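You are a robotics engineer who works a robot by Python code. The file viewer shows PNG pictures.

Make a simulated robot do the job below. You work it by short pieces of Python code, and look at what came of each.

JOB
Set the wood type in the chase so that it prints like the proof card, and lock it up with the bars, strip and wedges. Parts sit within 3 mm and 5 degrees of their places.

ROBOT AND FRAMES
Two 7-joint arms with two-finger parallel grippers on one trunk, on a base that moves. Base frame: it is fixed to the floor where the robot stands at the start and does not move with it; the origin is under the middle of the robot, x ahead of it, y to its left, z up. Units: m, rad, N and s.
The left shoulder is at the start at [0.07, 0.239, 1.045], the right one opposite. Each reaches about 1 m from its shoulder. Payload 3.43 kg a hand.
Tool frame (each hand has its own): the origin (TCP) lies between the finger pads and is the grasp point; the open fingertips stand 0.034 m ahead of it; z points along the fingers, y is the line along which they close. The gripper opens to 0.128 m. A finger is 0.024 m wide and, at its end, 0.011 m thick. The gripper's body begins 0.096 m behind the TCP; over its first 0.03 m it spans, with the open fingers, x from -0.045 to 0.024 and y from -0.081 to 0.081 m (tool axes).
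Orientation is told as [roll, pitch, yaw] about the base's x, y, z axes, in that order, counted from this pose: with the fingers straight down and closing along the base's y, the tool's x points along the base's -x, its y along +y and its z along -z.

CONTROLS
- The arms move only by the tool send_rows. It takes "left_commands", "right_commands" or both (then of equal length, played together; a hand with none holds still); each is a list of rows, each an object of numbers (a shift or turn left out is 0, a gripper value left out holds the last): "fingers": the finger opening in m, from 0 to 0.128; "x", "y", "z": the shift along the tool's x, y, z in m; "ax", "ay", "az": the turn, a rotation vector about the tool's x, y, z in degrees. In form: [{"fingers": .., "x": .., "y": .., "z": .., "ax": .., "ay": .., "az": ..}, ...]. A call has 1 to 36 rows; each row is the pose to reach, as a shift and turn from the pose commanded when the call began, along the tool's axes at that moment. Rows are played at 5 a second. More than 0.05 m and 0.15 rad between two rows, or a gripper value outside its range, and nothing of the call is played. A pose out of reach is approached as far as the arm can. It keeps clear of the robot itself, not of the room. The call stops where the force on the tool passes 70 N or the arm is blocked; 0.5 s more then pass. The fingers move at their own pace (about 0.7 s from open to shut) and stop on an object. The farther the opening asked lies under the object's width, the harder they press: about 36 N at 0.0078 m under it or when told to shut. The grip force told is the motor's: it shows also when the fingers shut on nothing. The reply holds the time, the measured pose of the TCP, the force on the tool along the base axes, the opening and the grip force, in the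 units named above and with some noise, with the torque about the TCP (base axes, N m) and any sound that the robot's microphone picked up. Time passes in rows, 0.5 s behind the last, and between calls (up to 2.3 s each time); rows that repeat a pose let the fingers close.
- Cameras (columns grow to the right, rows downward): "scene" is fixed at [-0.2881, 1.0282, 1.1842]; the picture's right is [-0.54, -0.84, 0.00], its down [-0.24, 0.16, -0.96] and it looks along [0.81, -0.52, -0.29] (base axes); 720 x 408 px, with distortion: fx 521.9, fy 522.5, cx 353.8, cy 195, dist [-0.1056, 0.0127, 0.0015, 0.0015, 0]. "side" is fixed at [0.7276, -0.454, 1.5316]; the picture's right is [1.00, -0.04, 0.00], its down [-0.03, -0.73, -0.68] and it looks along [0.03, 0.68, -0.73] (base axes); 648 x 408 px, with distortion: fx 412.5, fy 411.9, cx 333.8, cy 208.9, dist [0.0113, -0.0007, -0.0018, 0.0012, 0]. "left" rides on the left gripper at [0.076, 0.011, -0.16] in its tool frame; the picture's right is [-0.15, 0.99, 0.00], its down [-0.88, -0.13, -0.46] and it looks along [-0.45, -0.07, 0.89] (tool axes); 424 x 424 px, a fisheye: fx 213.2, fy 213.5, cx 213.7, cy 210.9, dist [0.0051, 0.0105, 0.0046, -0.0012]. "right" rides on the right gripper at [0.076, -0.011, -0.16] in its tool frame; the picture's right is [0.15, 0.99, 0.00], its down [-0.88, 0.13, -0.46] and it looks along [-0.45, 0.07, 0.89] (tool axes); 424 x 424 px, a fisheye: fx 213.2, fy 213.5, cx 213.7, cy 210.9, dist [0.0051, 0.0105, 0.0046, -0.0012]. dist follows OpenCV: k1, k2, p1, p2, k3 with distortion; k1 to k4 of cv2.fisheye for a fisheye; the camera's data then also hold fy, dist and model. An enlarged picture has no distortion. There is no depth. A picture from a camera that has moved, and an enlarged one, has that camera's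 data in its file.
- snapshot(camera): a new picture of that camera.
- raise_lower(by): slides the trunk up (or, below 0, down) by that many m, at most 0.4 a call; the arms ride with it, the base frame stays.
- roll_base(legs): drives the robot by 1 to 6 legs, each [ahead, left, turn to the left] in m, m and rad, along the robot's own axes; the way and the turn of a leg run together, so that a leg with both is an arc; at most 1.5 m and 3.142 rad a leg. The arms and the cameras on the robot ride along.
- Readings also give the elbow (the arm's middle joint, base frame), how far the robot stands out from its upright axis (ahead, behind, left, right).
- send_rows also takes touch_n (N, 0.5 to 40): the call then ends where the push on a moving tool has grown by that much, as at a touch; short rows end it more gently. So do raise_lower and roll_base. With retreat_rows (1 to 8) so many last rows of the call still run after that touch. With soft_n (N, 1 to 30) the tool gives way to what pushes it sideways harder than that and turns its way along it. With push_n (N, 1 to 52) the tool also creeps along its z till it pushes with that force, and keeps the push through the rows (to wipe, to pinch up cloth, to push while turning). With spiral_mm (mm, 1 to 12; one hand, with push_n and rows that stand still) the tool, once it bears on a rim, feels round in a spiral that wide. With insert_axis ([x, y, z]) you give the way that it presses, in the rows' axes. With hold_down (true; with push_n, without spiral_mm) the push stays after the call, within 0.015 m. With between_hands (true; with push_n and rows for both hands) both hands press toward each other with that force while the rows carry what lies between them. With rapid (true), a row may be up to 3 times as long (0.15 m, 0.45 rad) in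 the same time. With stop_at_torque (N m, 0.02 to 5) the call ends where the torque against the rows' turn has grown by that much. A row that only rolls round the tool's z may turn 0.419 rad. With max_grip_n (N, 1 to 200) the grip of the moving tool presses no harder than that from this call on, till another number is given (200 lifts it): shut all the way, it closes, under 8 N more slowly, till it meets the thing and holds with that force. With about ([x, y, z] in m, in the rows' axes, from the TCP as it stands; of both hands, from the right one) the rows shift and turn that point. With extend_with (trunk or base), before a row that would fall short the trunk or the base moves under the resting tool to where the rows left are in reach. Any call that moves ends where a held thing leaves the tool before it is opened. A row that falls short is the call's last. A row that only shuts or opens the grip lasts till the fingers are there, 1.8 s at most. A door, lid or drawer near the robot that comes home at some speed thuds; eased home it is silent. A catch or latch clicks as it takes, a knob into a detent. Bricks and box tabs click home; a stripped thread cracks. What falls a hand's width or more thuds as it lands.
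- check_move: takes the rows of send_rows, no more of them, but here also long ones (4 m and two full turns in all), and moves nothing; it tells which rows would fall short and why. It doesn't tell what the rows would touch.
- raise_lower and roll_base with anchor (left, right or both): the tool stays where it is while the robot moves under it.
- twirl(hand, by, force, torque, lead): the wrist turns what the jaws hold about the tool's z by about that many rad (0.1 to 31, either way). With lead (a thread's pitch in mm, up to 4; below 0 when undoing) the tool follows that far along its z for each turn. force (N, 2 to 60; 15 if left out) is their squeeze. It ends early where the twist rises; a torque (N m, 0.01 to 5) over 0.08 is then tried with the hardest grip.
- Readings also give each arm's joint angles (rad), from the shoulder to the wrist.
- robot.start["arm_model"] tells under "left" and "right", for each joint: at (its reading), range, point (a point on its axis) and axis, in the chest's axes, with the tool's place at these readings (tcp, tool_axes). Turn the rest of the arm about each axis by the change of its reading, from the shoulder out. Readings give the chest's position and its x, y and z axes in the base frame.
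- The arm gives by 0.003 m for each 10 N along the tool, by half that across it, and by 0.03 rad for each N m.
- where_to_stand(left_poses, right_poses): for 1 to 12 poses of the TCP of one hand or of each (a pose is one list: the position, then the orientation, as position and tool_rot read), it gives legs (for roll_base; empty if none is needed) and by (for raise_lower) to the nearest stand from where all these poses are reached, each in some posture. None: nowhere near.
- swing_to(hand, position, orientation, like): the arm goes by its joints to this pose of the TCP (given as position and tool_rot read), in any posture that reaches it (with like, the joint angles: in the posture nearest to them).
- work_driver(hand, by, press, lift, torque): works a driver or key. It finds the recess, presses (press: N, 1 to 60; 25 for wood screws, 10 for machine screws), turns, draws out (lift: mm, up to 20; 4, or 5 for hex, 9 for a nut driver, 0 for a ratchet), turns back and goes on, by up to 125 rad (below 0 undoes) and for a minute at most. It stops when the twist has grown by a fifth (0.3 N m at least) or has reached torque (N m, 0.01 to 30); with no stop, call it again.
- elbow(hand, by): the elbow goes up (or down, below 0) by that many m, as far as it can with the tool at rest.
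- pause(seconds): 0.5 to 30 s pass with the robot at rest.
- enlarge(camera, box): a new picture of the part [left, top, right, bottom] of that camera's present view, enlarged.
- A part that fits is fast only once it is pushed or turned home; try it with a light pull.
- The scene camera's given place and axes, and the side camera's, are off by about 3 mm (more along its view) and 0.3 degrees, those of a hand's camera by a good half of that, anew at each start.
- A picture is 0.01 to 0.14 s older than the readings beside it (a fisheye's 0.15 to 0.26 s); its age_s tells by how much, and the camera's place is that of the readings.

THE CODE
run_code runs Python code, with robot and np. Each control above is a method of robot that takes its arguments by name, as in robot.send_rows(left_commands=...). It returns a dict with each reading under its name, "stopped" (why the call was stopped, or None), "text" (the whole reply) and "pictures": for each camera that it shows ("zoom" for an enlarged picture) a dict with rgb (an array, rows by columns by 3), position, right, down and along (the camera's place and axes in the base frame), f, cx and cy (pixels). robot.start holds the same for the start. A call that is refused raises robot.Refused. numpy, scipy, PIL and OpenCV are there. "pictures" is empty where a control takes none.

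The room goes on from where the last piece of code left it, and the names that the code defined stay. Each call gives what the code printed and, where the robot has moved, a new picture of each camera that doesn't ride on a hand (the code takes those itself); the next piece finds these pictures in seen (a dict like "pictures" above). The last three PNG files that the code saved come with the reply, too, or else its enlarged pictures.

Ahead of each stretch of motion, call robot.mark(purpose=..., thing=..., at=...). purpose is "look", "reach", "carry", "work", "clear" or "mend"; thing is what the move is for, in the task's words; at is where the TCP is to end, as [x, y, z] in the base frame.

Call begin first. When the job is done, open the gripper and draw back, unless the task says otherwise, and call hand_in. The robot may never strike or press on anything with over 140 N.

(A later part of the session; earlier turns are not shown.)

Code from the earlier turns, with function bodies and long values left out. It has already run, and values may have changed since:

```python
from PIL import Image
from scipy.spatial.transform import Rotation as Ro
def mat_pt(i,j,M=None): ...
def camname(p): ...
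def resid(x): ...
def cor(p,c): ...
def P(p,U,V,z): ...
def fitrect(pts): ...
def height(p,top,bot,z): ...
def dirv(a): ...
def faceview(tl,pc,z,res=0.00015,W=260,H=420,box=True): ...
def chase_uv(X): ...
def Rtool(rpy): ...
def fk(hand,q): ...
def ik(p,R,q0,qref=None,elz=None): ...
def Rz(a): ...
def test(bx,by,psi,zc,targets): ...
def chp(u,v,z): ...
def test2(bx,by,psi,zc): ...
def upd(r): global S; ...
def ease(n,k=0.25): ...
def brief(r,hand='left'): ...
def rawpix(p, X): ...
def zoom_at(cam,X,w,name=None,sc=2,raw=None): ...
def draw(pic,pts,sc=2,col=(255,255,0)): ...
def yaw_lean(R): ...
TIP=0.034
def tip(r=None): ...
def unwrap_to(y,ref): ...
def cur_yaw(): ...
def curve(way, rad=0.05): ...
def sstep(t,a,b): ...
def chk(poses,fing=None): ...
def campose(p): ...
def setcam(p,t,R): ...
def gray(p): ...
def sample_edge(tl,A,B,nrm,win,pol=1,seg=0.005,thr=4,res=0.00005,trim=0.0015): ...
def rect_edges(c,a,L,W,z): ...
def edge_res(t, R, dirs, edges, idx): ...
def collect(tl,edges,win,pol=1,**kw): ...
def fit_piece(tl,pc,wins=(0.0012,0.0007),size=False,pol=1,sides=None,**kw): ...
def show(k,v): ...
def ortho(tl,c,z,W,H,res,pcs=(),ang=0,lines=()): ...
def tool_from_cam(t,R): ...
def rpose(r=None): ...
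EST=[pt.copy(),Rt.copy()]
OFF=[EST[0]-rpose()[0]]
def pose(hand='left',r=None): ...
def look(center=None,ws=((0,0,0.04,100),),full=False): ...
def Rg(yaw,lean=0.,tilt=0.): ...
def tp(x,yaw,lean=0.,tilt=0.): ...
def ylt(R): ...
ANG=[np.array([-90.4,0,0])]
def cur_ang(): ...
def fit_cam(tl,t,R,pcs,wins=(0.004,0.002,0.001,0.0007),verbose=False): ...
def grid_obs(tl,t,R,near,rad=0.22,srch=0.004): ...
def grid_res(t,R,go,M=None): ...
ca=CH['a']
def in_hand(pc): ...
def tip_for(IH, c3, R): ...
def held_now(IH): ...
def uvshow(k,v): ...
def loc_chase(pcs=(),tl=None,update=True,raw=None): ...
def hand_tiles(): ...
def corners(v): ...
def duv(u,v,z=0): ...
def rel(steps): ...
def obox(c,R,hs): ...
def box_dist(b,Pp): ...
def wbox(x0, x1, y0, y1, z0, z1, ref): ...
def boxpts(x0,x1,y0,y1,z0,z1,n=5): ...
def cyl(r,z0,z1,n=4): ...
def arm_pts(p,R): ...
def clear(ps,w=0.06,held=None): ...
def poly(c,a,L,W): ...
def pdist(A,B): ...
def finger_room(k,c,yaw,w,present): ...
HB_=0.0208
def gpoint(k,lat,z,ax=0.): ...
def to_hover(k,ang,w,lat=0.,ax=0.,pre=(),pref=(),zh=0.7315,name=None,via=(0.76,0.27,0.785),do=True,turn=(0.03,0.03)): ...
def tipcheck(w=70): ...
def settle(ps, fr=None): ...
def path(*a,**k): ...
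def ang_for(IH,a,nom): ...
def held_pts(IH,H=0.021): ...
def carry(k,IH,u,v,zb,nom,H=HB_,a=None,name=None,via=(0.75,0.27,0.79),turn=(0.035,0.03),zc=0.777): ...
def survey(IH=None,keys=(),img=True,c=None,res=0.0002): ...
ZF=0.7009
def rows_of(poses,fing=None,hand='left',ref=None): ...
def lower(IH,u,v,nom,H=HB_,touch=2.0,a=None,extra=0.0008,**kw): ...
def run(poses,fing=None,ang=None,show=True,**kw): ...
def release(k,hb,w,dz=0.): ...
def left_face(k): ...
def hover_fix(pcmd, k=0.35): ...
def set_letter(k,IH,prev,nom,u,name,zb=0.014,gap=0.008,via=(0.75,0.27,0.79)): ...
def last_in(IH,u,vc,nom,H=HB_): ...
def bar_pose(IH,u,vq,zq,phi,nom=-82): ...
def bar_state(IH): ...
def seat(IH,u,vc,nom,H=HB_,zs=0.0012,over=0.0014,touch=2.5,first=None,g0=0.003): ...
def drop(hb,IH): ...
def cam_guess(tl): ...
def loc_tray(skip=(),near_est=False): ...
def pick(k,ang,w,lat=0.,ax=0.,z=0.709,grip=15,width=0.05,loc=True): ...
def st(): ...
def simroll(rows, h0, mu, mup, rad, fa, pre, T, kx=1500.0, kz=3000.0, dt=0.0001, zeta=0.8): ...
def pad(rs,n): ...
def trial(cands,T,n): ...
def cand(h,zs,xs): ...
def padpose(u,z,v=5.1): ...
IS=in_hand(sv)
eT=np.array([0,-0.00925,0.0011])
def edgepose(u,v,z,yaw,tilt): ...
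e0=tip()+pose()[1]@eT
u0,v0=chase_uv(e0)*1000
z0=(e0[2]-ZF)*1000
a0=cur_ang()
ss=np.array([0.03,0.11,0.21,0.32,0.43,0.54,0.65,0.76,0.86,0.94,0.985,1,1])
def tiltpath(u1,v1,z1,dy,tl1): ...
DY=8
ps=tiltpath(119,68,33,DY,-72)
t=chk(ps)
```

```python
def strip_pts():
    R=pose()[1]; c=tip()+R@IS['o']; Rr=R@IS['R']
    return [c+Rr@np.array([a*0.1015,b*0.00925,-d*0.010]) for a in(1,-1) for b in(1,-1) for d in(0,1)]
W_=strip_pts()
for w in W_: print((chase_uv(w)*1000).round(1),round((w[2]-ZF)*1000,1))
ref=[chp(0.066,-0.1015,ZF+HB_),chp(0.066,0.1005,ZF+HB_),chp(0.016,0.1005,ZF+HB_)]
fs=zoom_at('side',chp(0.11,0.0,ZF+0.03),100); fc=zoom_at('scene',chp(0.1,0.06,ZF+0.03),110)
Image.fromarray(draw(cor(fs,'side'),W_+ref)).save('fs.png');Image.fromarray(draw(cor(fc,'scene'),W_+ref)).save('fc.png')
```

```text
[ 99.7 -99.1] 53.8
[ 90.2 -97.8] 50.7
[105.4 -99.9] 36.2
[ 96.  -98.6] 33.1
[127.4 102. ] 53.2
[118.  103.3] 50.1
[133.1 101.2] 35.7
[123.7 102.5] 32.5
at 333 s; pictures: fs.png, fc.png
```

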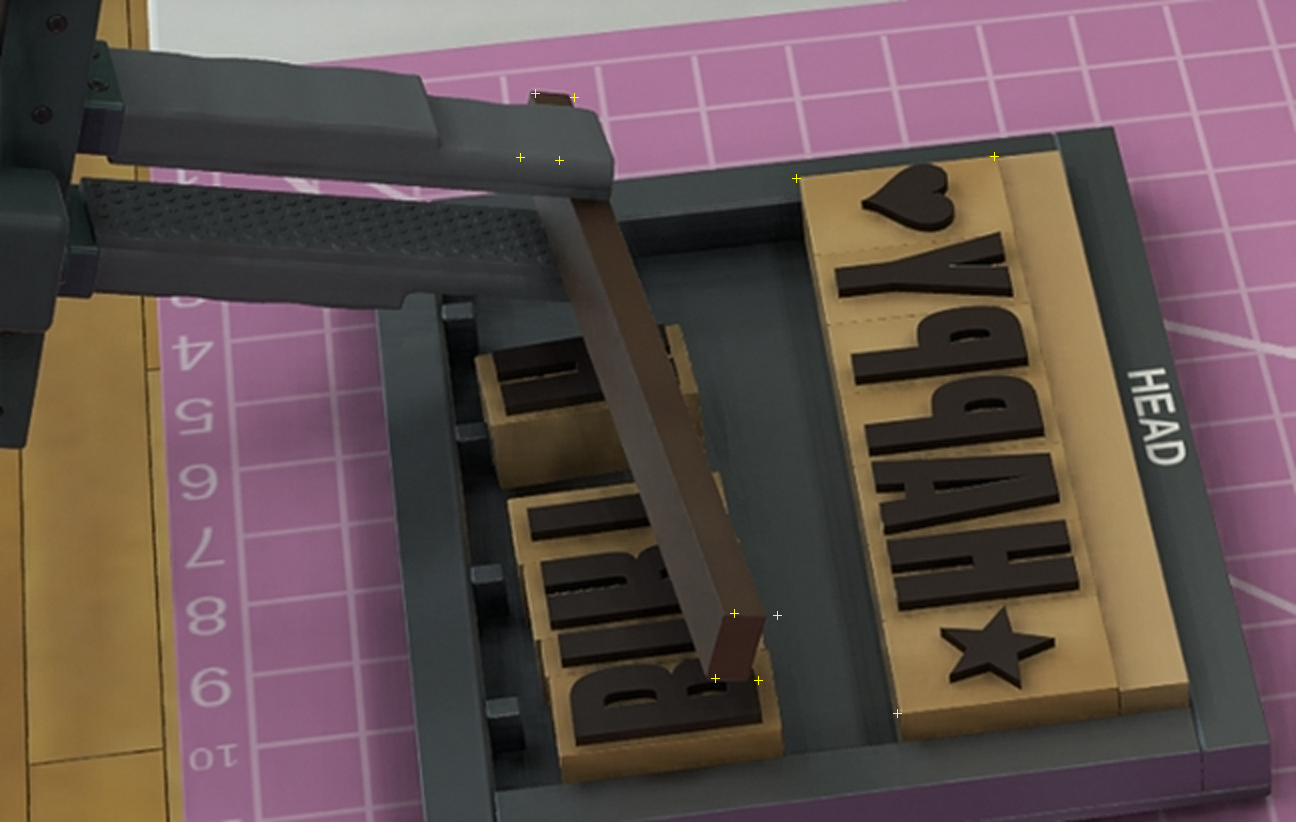

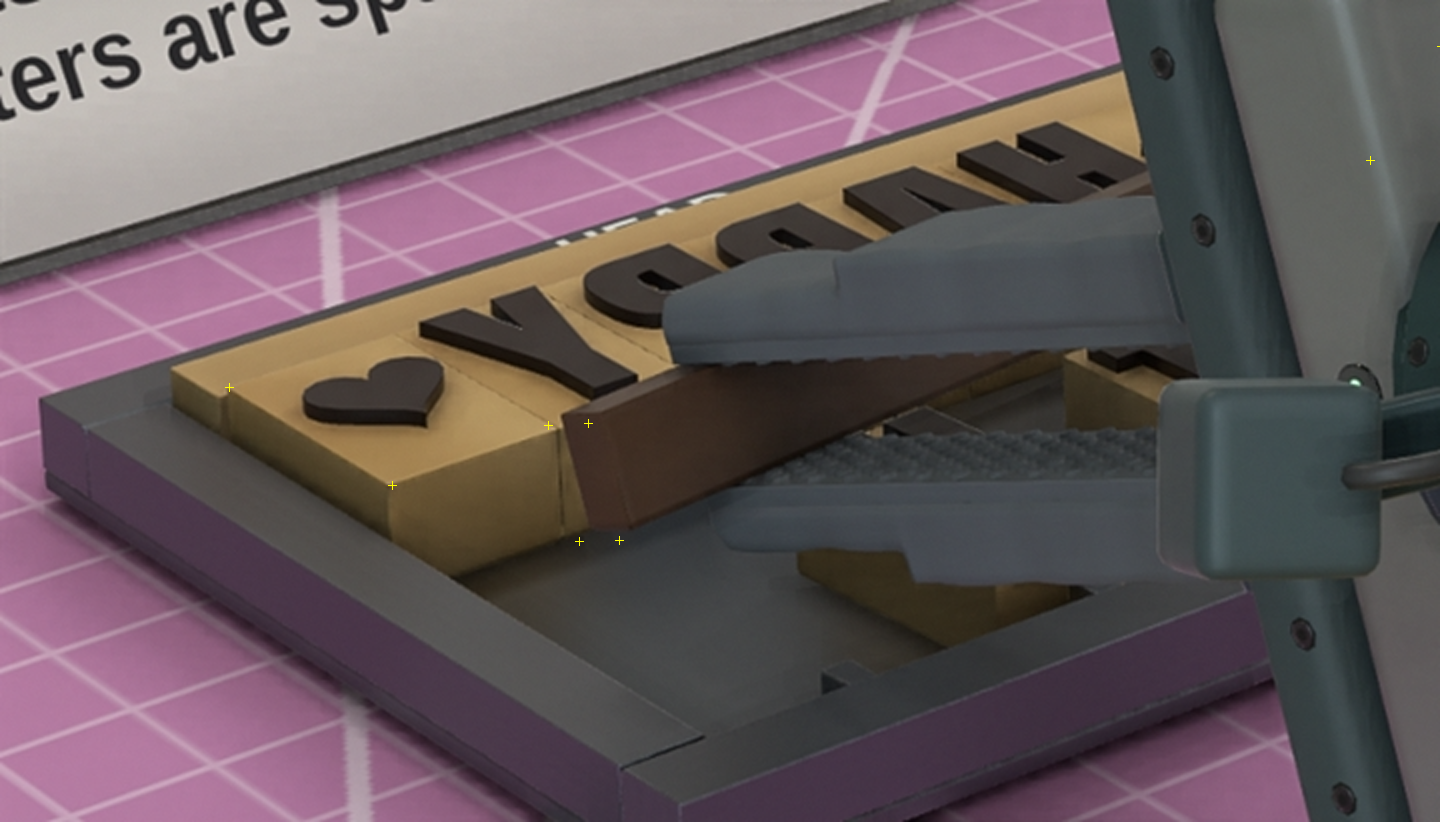

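```python
robot.mark(purpose='mend',thing='dark strip',at=(pose()[0]-[0,0,0.011]).tolist())
r=run(rel([(0,0,-1.5),(0,0,-4.5),(0,0,-7),(0,0,-8.5),(0,0,-9.7),(0,0,-10.7),(0,0,-11.6),(0,0,-12.4),(0,0,-13)]),touch_n=1.6)
W_=strip_pts(); print([round((w[2]-ZF)*1000,1) for w in W_])
zoom_at('scene',chp(0.13,0.06,ZF+0.02),110,'z1.png',sc=2)
zoom_at('side',chp(0.12,0.0,ZF+0.02),100,'z2.png',sc=2)
```

```text
t334.9 stop=stopped in row 9 (left hand): the force on the tool changed  F [-0.6, -0.3, 1.0] w 0.0183 g 16.1 q [52, 120, -131, 115, 100, 59, -100] el [0.26 0.53 1.14]
[np.float64(41.9), np.float64(38.8), np.float64(24.3), np.float64(21.2), np.float64(42.0), np.float64(38.9), np.float64(24.4), np.float64(21.3)]
at 335 s; pictures: scene, side, z1.png, z2.png
```

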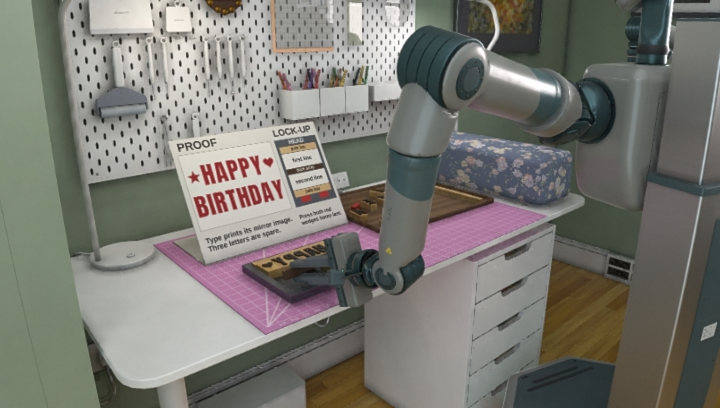

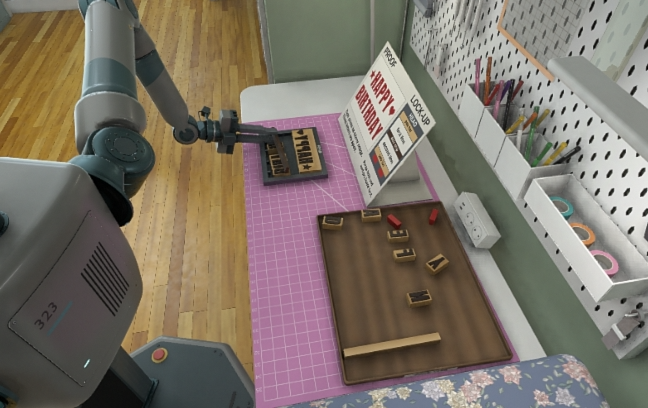

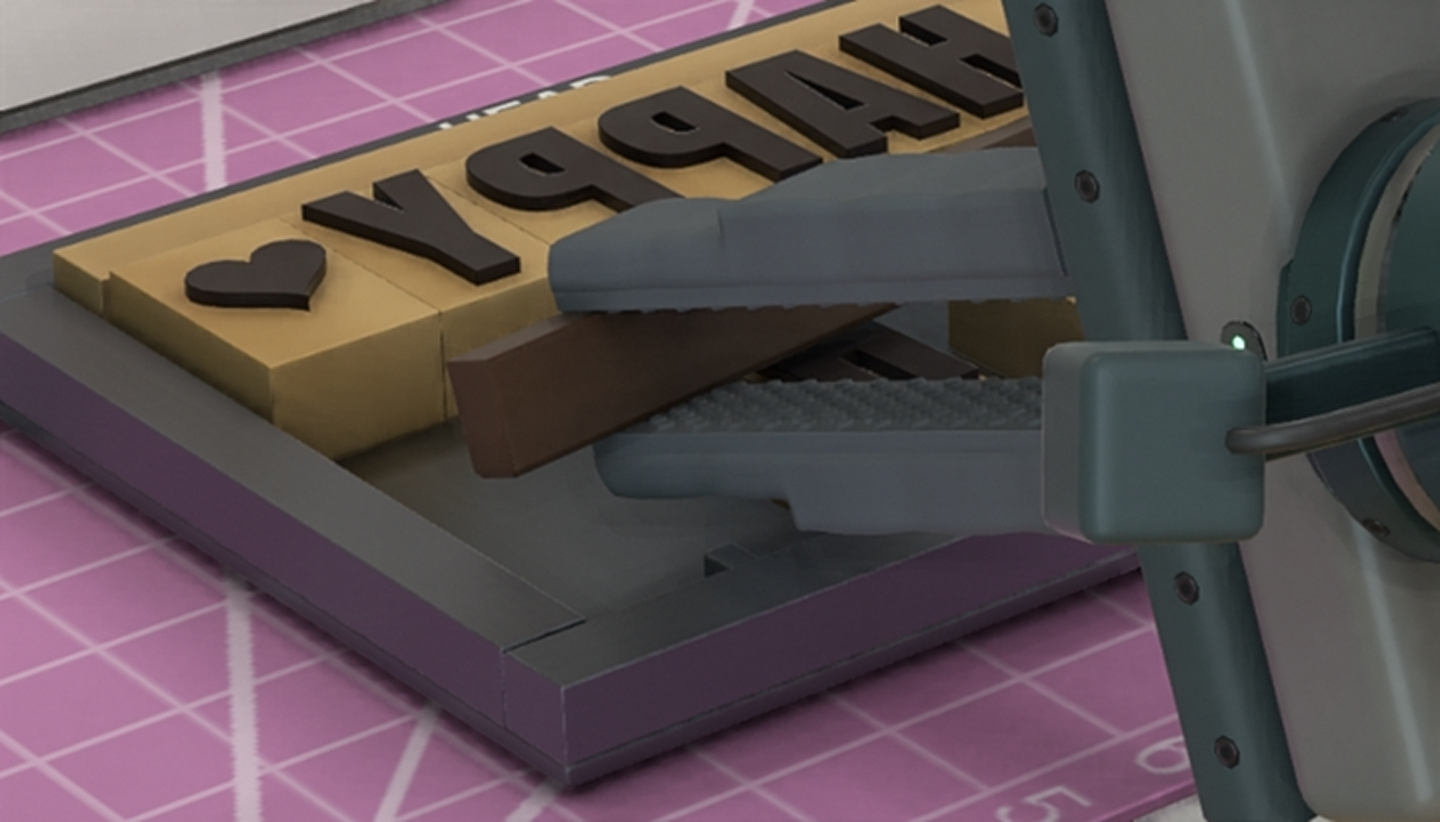

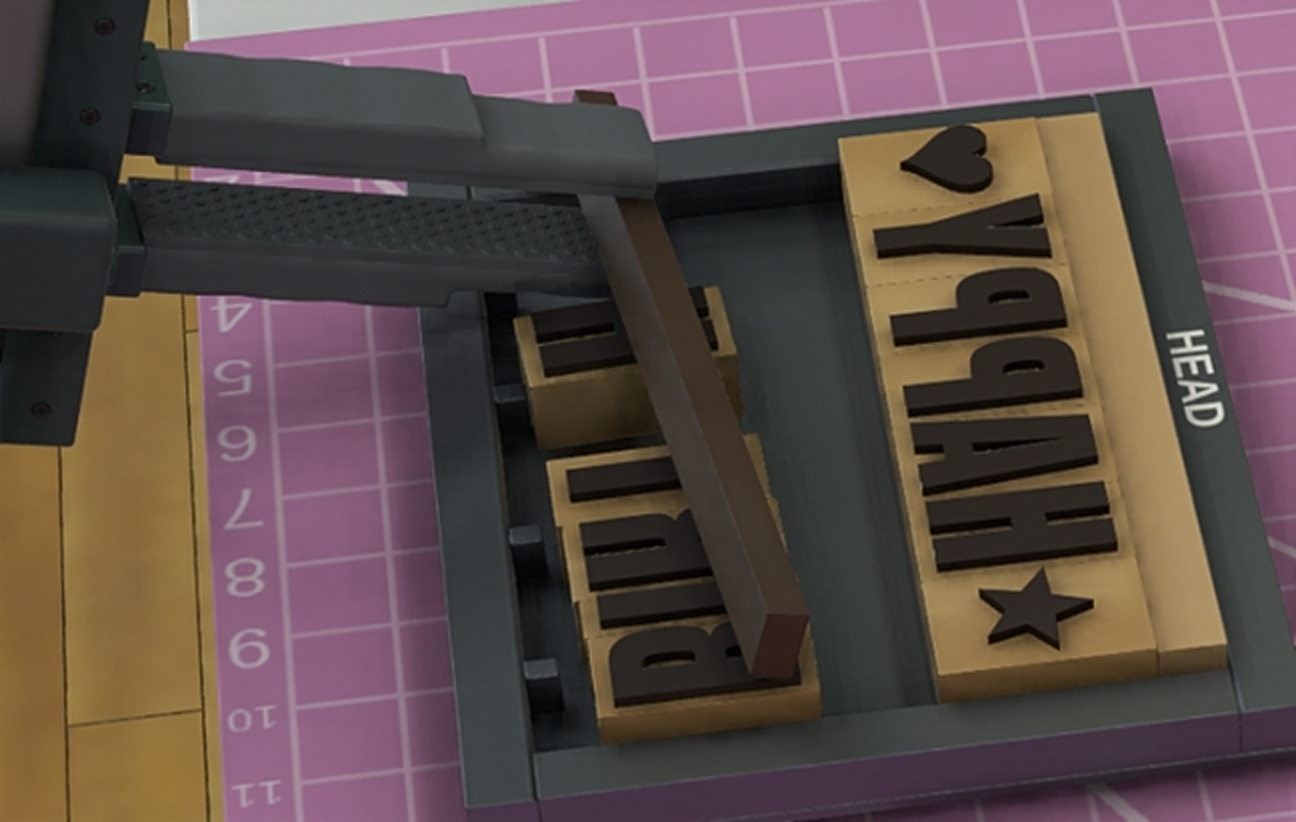

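```python
p=pose()
r=run([p,p,p],[0.0222,0.027,None])
zoom_at('scene',chp(0.13,0.06,ZF+0.02),110,'z1.png',sc=2)
zoom_at('side',chp(0.12,0.0,ZF+0.02),100,'z2.png',sc=2)
```

```text
t335.9 stop=- F [-0.13, -0.02, 0.17] w 0.0271 g 0.0 q [52, 120, -131, 115, 100, 59, -99] el [0.26 0.53 1.14]
at 336 s; pictures: scene, side, z1.png, z2.png
```

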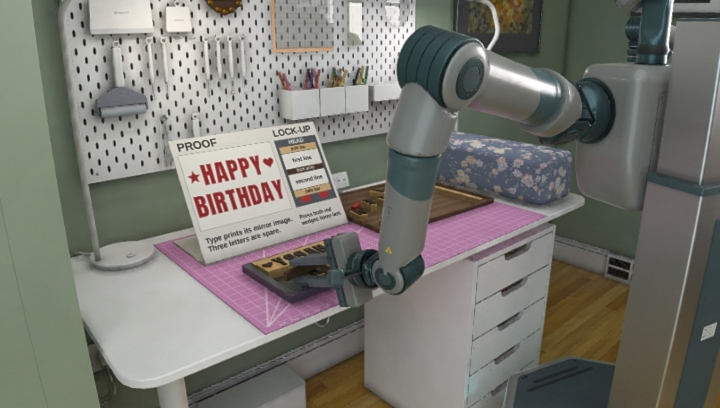

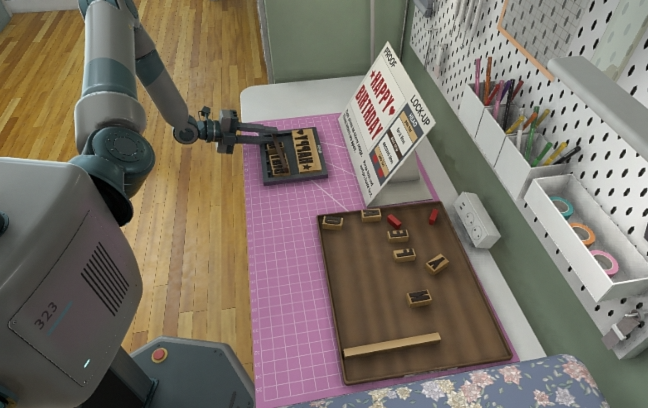

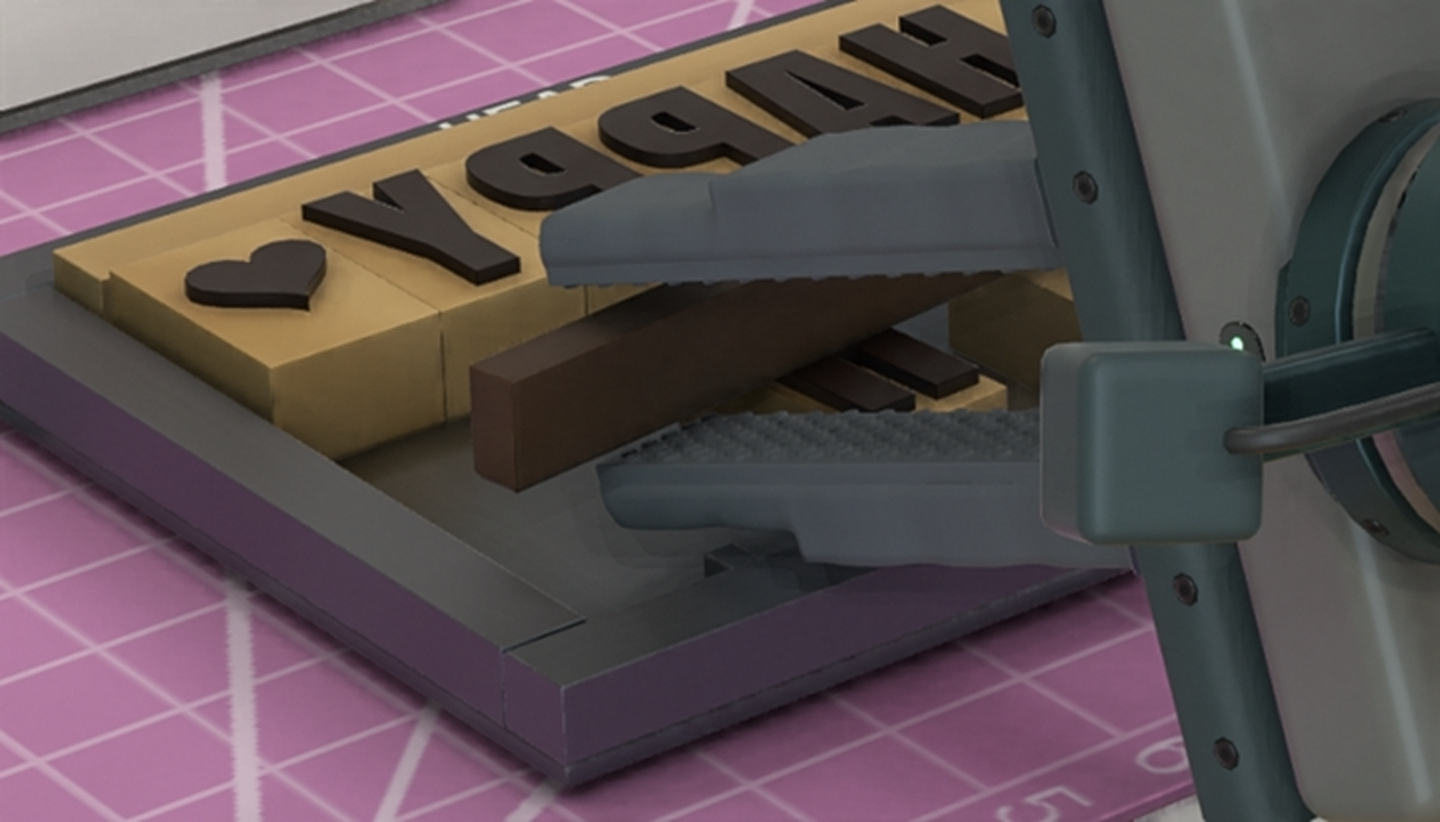

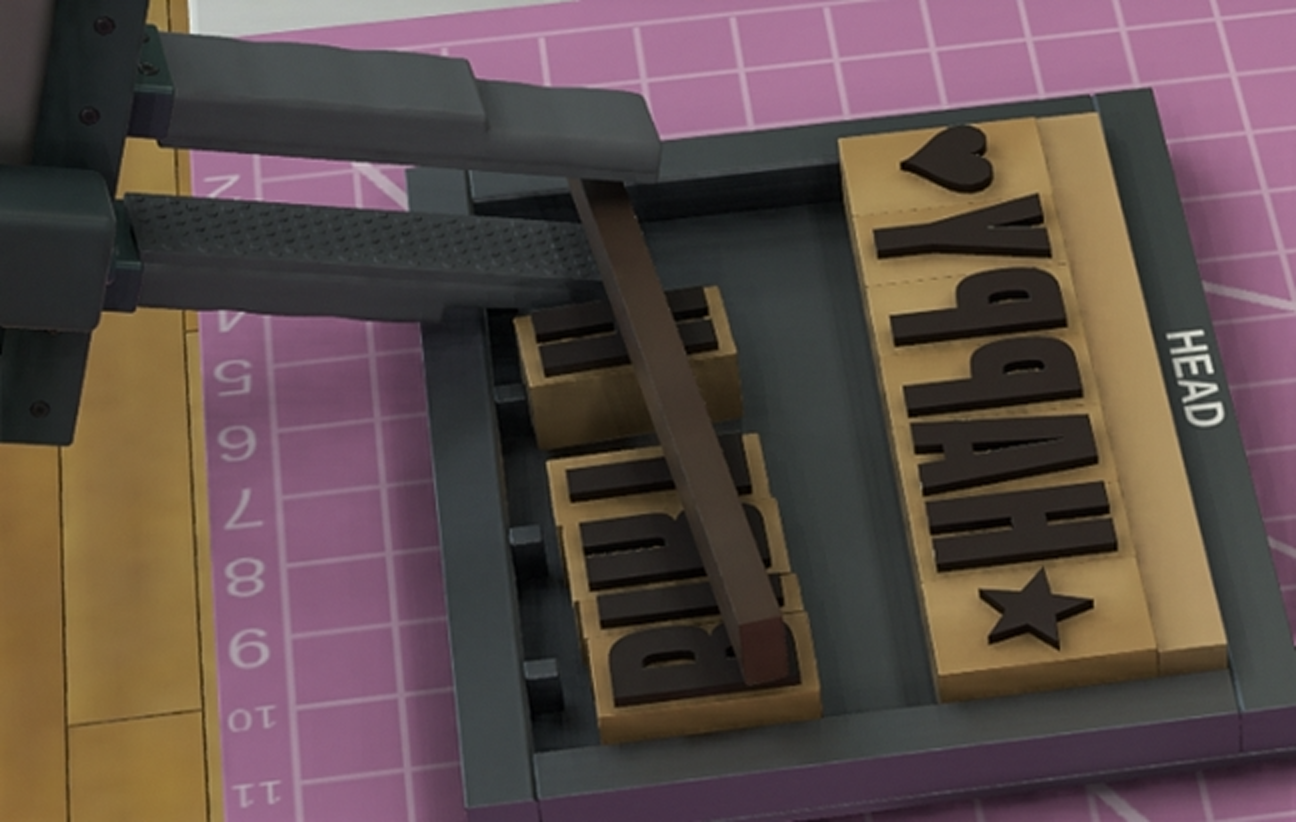

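```python
ANG[0]=np.array([ca-90+DY,0,-72.]); a1=cur_ang(); t0=tip(); u_,v_=chase_uv(t0)*1000; z_=(t0[2]-ZF)*1000; print(u_,v_,z_,a1)
yaw=ca-90+DY; d=-dirv(ca+DY)
ps=[tp(t0+d*s/1000+[0,0,s*0.2/1000],*a1) for s in (2.5,8,15)]
tA=t0+d*0.021+[0,0,0.005]; tB=chp(0.1255,0.0675,ZF+0.052)
for s in [0.03,0.12,0.23,0.34,0.45,0.56,0.67,0.78,0.88,0.96,0.995,1,1]:
    x=tA+(tB-tA)*np.array([s**2,s**2,1-(1-s)**2])+[0,0,0.006*np.sin(np.pi*s)]
    ps.append(tp(x,a1[0]+(yaw-a1[0])*s,a1[1]*(1-s),a1[2]*(1-s)))
fing=[None]*10+[0.02]*6
t=chk(ps,fing); assert t.startswith('every row')
robot.mark(purpose='mend',thing='dark strip',at=ps[-1][0].tolist())
r=run(ps,fing,ang=[yaw,0,0])
pc=EST[0].copy(); tl,_=survey(None,img=False); hover_fix(pc)
s0=dict(c=chp(0.1165,0.0005,0)[:2],a=ca-90+7.5,L=0.203,W=0.010,z=ZF+0.0233+0.019)
Image.fromarray(ortho(tl,chp(0.115,0.02,0)[:2],s0['z'],1500,600,0.00015,[s0],ang=ca)).save('o.png')
zoom_at('side',chp(0.12,0.0,ZF+0.03),100,'z2.png',sc=2)
print(chase_uv(tip())*1000,(tip()[2]-ZF)*1000,cur_ang())
```

```text
117.15112708900364 67.15668563262317 30.78052613458948 [-74.36992181  -0.17188734 -72.13538641]
16 rows: every row is in reach
t339.5 stop=- F [-0.7, 0.0, -0.5] w 0.0196 g 0.0 q [-39, 140, -72, 103, 47, 39, 1] el [0.61 0.38 1.27]
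loc 35 pts med 0.09 camoff [ 0.4 -1.6  1.4] rot [ 0.48 -0.11  0.12] tip err(u,v,z) [0.6 0.7 3.7] ang err [ 0.05 -0.33  0.13] walls(head,foot,left,right) [None, (-0.1, 12), (0.46, 10), None]
[125.81167234  67.9235427 ] 54.37521672972267 [-7.39168778e+01  4.32570173e-02 -3.28809079e-01]
at 340 s; pictures: scene, side, o.png, z2.png
```

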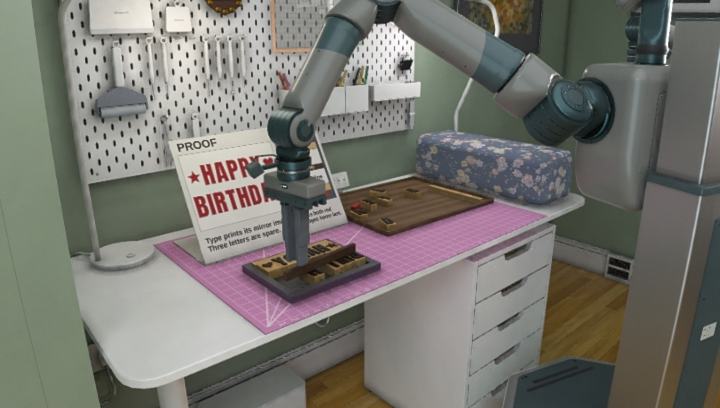

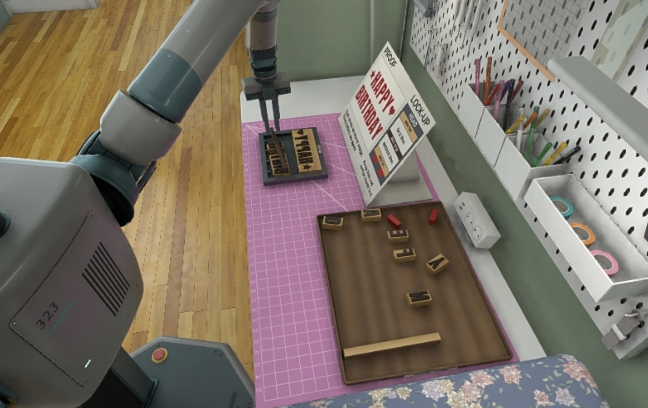

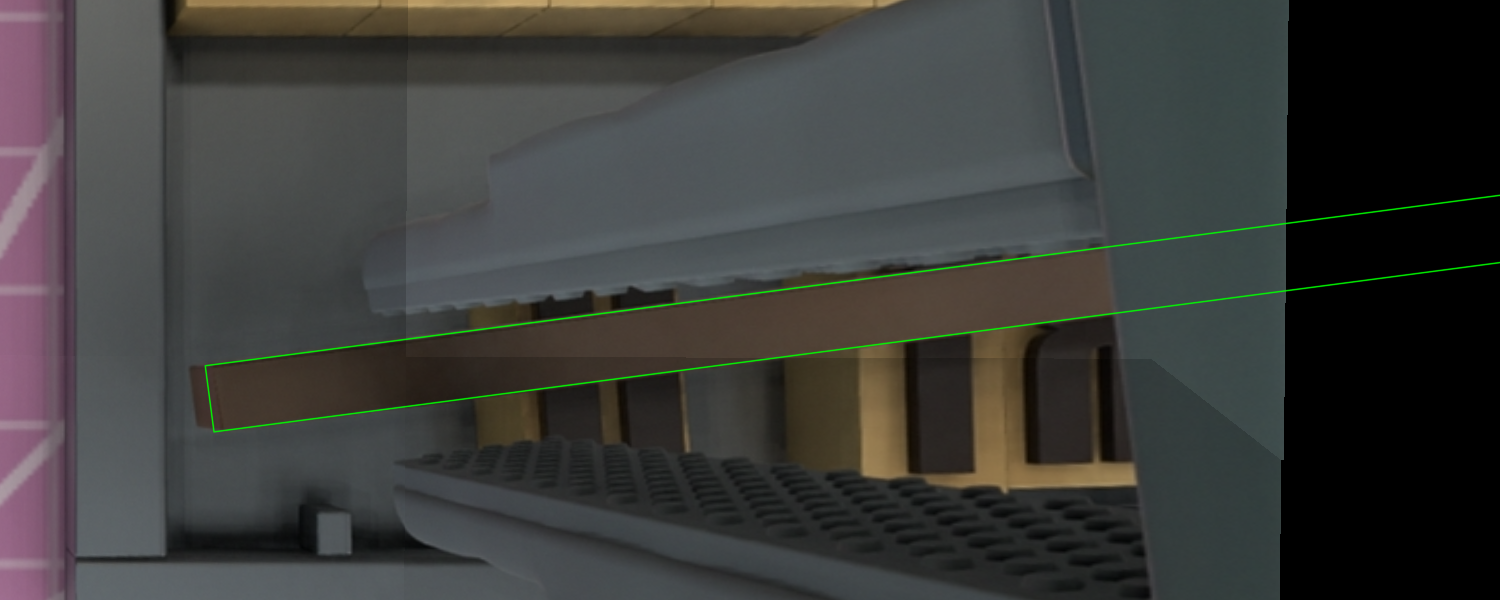

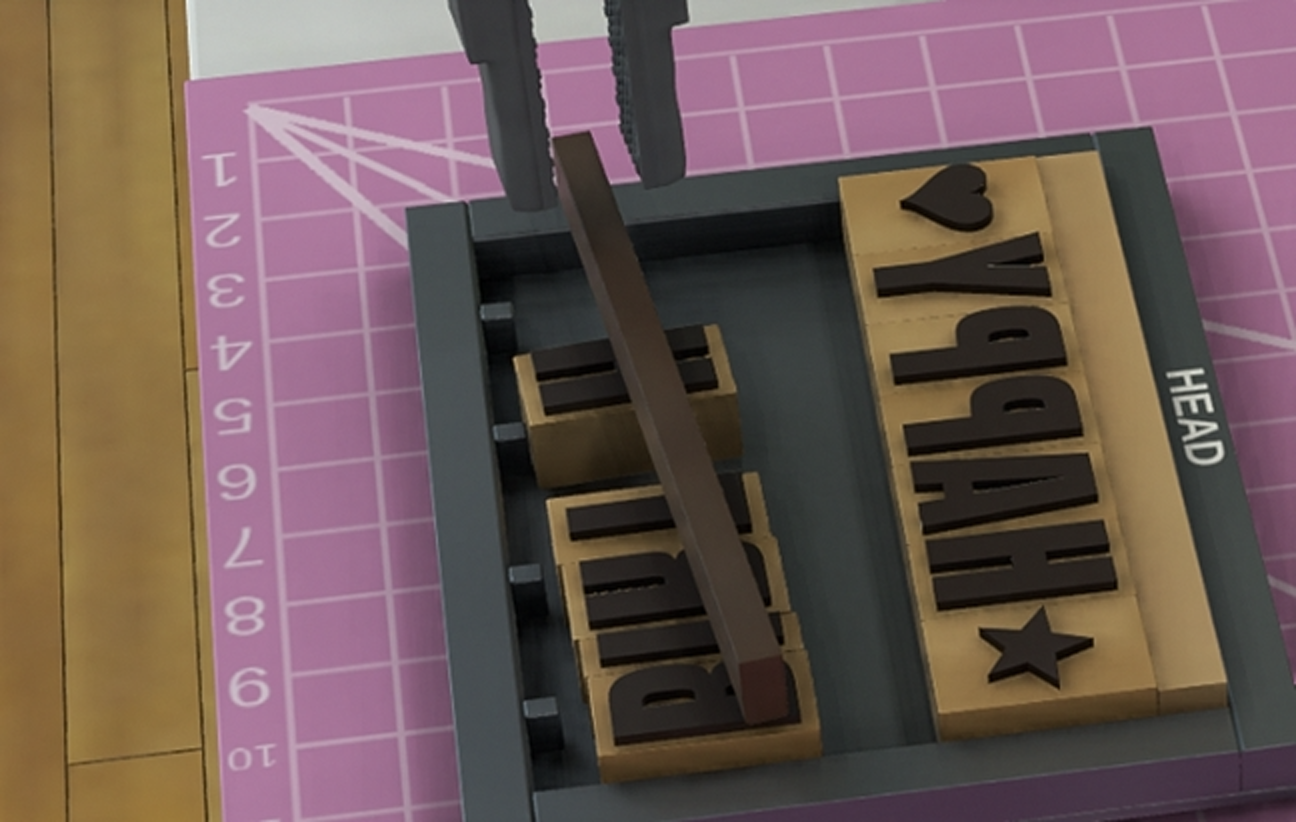

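```python
s0['c']=chp(0.1165,-0.0004,0)[:2]
sv=fit_piece(tl,s0,wins=(0.001,0.0006),pol=0,sides=[2,3]); uvshow('strip',sv)
g=np.r_[sv['c'],sv['z']-0.0085]-dirv(sv['a'])*0.0675; angS=[sv['a'],0,0]; t0=tip(); print(chase_uv(g)*1000)
pts=[np.r_[g[:2],t0[2]-0.002]]+[np.r_[g[:2],t0[2]-0.002+(g[2]-t0[2]+0.002)*s] for s in ease(4)]
ps=[tp(q,*angS) for q in pts]
t=chk(ps); assert t.startswith('every row')
robot.mark(purpose='mend',thing='dark strip',at=ps[-1][0].tolist())
r=run(ps+[ps[-1]],ang=angS,touch_n=2.5); assert not r['stopped']
tl,_=survey(None,img=False)
sv=fit_piece(tl,sv,wins=(0.001,0.0006),pol=0,sides=[2,3]); uvshow('strip',sv)
print('tip off across',(tip()[:2]-sv['c'])@dirv(sv['a']+90)[:2]*1000,'depth',(sv['z']-tip()[2])*1000,cur_ang()-[sv['a'],0,0])
```

```text
strip: u 116.6 v -0.4 ztop 42.3 ang -82.6 [0, 0, 12, 24] 0.1
[125.30177858  66.52372639]
5 rows: every row is in reach
t341.4 stop=- F [0.5, -0.2, -0.7] w 0.0196 g 0.2 q [-40, 139, -69, 103, 47, 36, 1] el [0.61 0.39 1.26]
loc 33 pts med 0.11 camoff [ 2.3 -0.8 -0.2] rot [0.1  0.18 0.02] tip err(u,v,z) [0.5 0.2 0.2] ang err [0.01 0.44 0.17] walls(head,foot,left,right) [None, (0.03, 10), (0.65, 9), None]
strip: u 116.7 v -0.4 ztop 42.3 ang -82.5 [0, 0, 23, 22] 0.07
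tip off across -0.2791111218128556 depth 8.315190268850747 [ 0.1549974  -0.12838796  0.41724961]
at 341 s; pictures: scene, side, 1531_zoom.png, 1532_zoom.png, 1533_zoom.png
```

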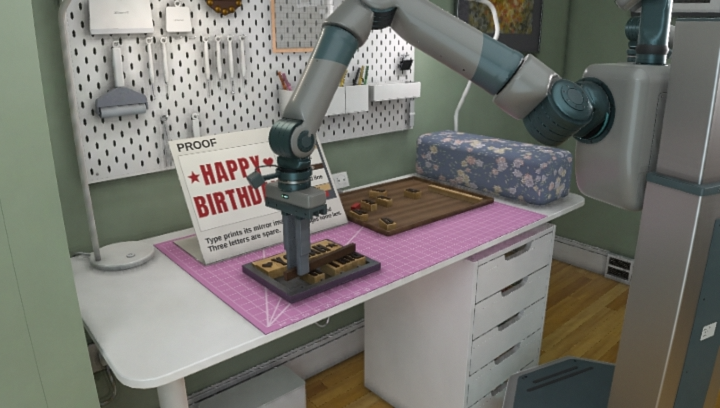

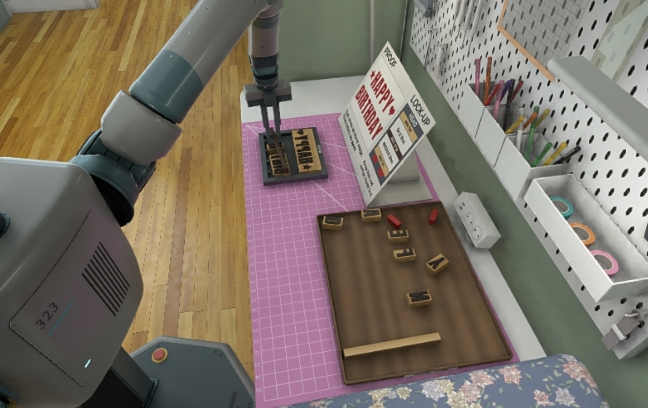

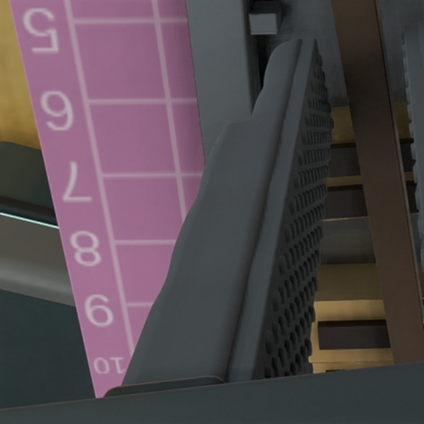

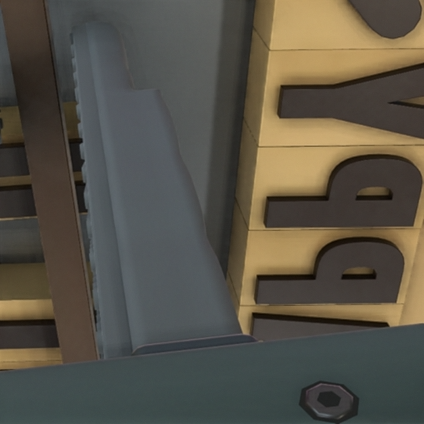

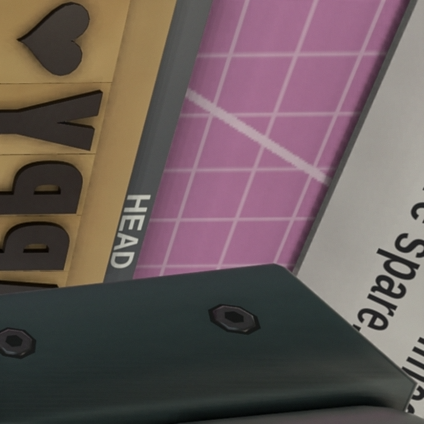

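```python
r=run([pose()],0.0,max_grip_n=16); assert 0.008<r['left_grip_width']<0.0108
tl,_=survey(None,img=False)
sv=fit_piece(tl,sv,wins=(0.001,0.0006),pol=0,sides=[2,3]); uvshow('strip',sv)
IS=in_hand(sv); print(IS['o']*1000)
def strip_pose(IH,uq,vq,zq,phi,sk,Hh=0.019):
    a=ca-90+sk; Rb=Rz(a)@Ro.from_euler('y',-phi,degrees=True).as_matrix(); assert phi==0 or Rb[2,0]*phi>0
    c=chp(uq/1000,vq/1000,ZF+zq/1000)+Rb[:,0]*0.1015+Rb[:,2]*Hh; R=Rb@IH['R'].T
    U,_,Vt=np.linalg.svd(R); R=U@Vt
    return (c-R@IH['o']-R[:,2]*TIP,R)
q0=bar_state(IS)*1000; sk0=sv['a']-(ca-90)
way=[(0,0,1.5,0),(0.04,0.1,3.8,0.1),(0.25,0.3,5,0.3),(0.55,0.6,5,0.55),(0.85,0.85,3.5,0.8),(0.98,1,0,1),(1,1,-4,1),(1,1,-5.8,1),(1,1,-6.1,1),(1,1,-6.1,1)]
ps=[strip_pose(IS,q0[0]+(93-q0[0])*a,q0[1]+(99-q0[1])*b,q0[2]+dz,2.5*c,sk0+(5-sk0)*b) for a,b,dz,c in way]
t=chk(ps); assert t.startswith('every row')
robot.mark(purpose='mend',thing='dark strip',at=ps[-1][0].tolist())
r=run(ps,touch_n=4); cur_ang()
tl,_=survey(None,img=False); bar_state(IS)
zoom_at('side',chp(0.10,0.0,ZF+0.02),100,'z2.png',sc=2)
zoom_at('scene',chp(0.09,0.06,ZF+0.02),110,'z1.png',sc=2)
hn=held_now(IS); Image.fromarray(ortho(tl,chp(0.09,0.06,0)[:2],ZF+0.017+0.019,1200,600,0.0001,[dict(hn,z=ZF+0.036)],ang=ca)).save('o.png')
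```

```text
t342.5 stop=- F [-0.1, 0.21, 0.05] w 0.0087 g 22.7 q [-41, 139, -69, 103, 47, 36, 1] el [0.61 0.39 1.26]
loc 32 pts med 0.09 camoff [ 0.8 -1.8  0.8] rot [0.15 0.2  0.16] tip err(u,v,z) [0.3 0.8 0.2] ang err [-0.06  0.11 -0.03] walls(head,foot,left,right) [None, (-0.39, 3), (0.66, 9), None]
strip: u 117.1 v -0.5 ztop 42.3 ang -82.4 [0, 0, 6, 17] 0.06
[-68.54995563  -0.15275805  -8.2509106 ]
 bar bottom left (u,v,z) [130.5 100.1  23.3] right [ 103.8 -101.1   23.3]
10 rows: every row is in reach
t345.3 stop=- F [-0.1, 0.1, -0.9] w 0.0087 g 22.3 q [-43, 138, -66, 97, 44, 41, 5] el [0.62 0.39 1.25]
loc 36 pts med 0.08 camoff [ 1.6 -0.9 -0.4] rot [0.15 0.12 0.07] tip err(u,v,z) [-0.3 -1.1 -0.1] ang err [-0.22 -0.31 -0.04] walls(head,foot,left,right) [None, (0.08, 12), (0.53, 12), None]
 bar bottom left (u,v,z) [92.6 97.8 17. ] right [  75.1 -104.2   26.8]
at 345 s; pictures: scene, side, z2.png, z1.png, o.png
```

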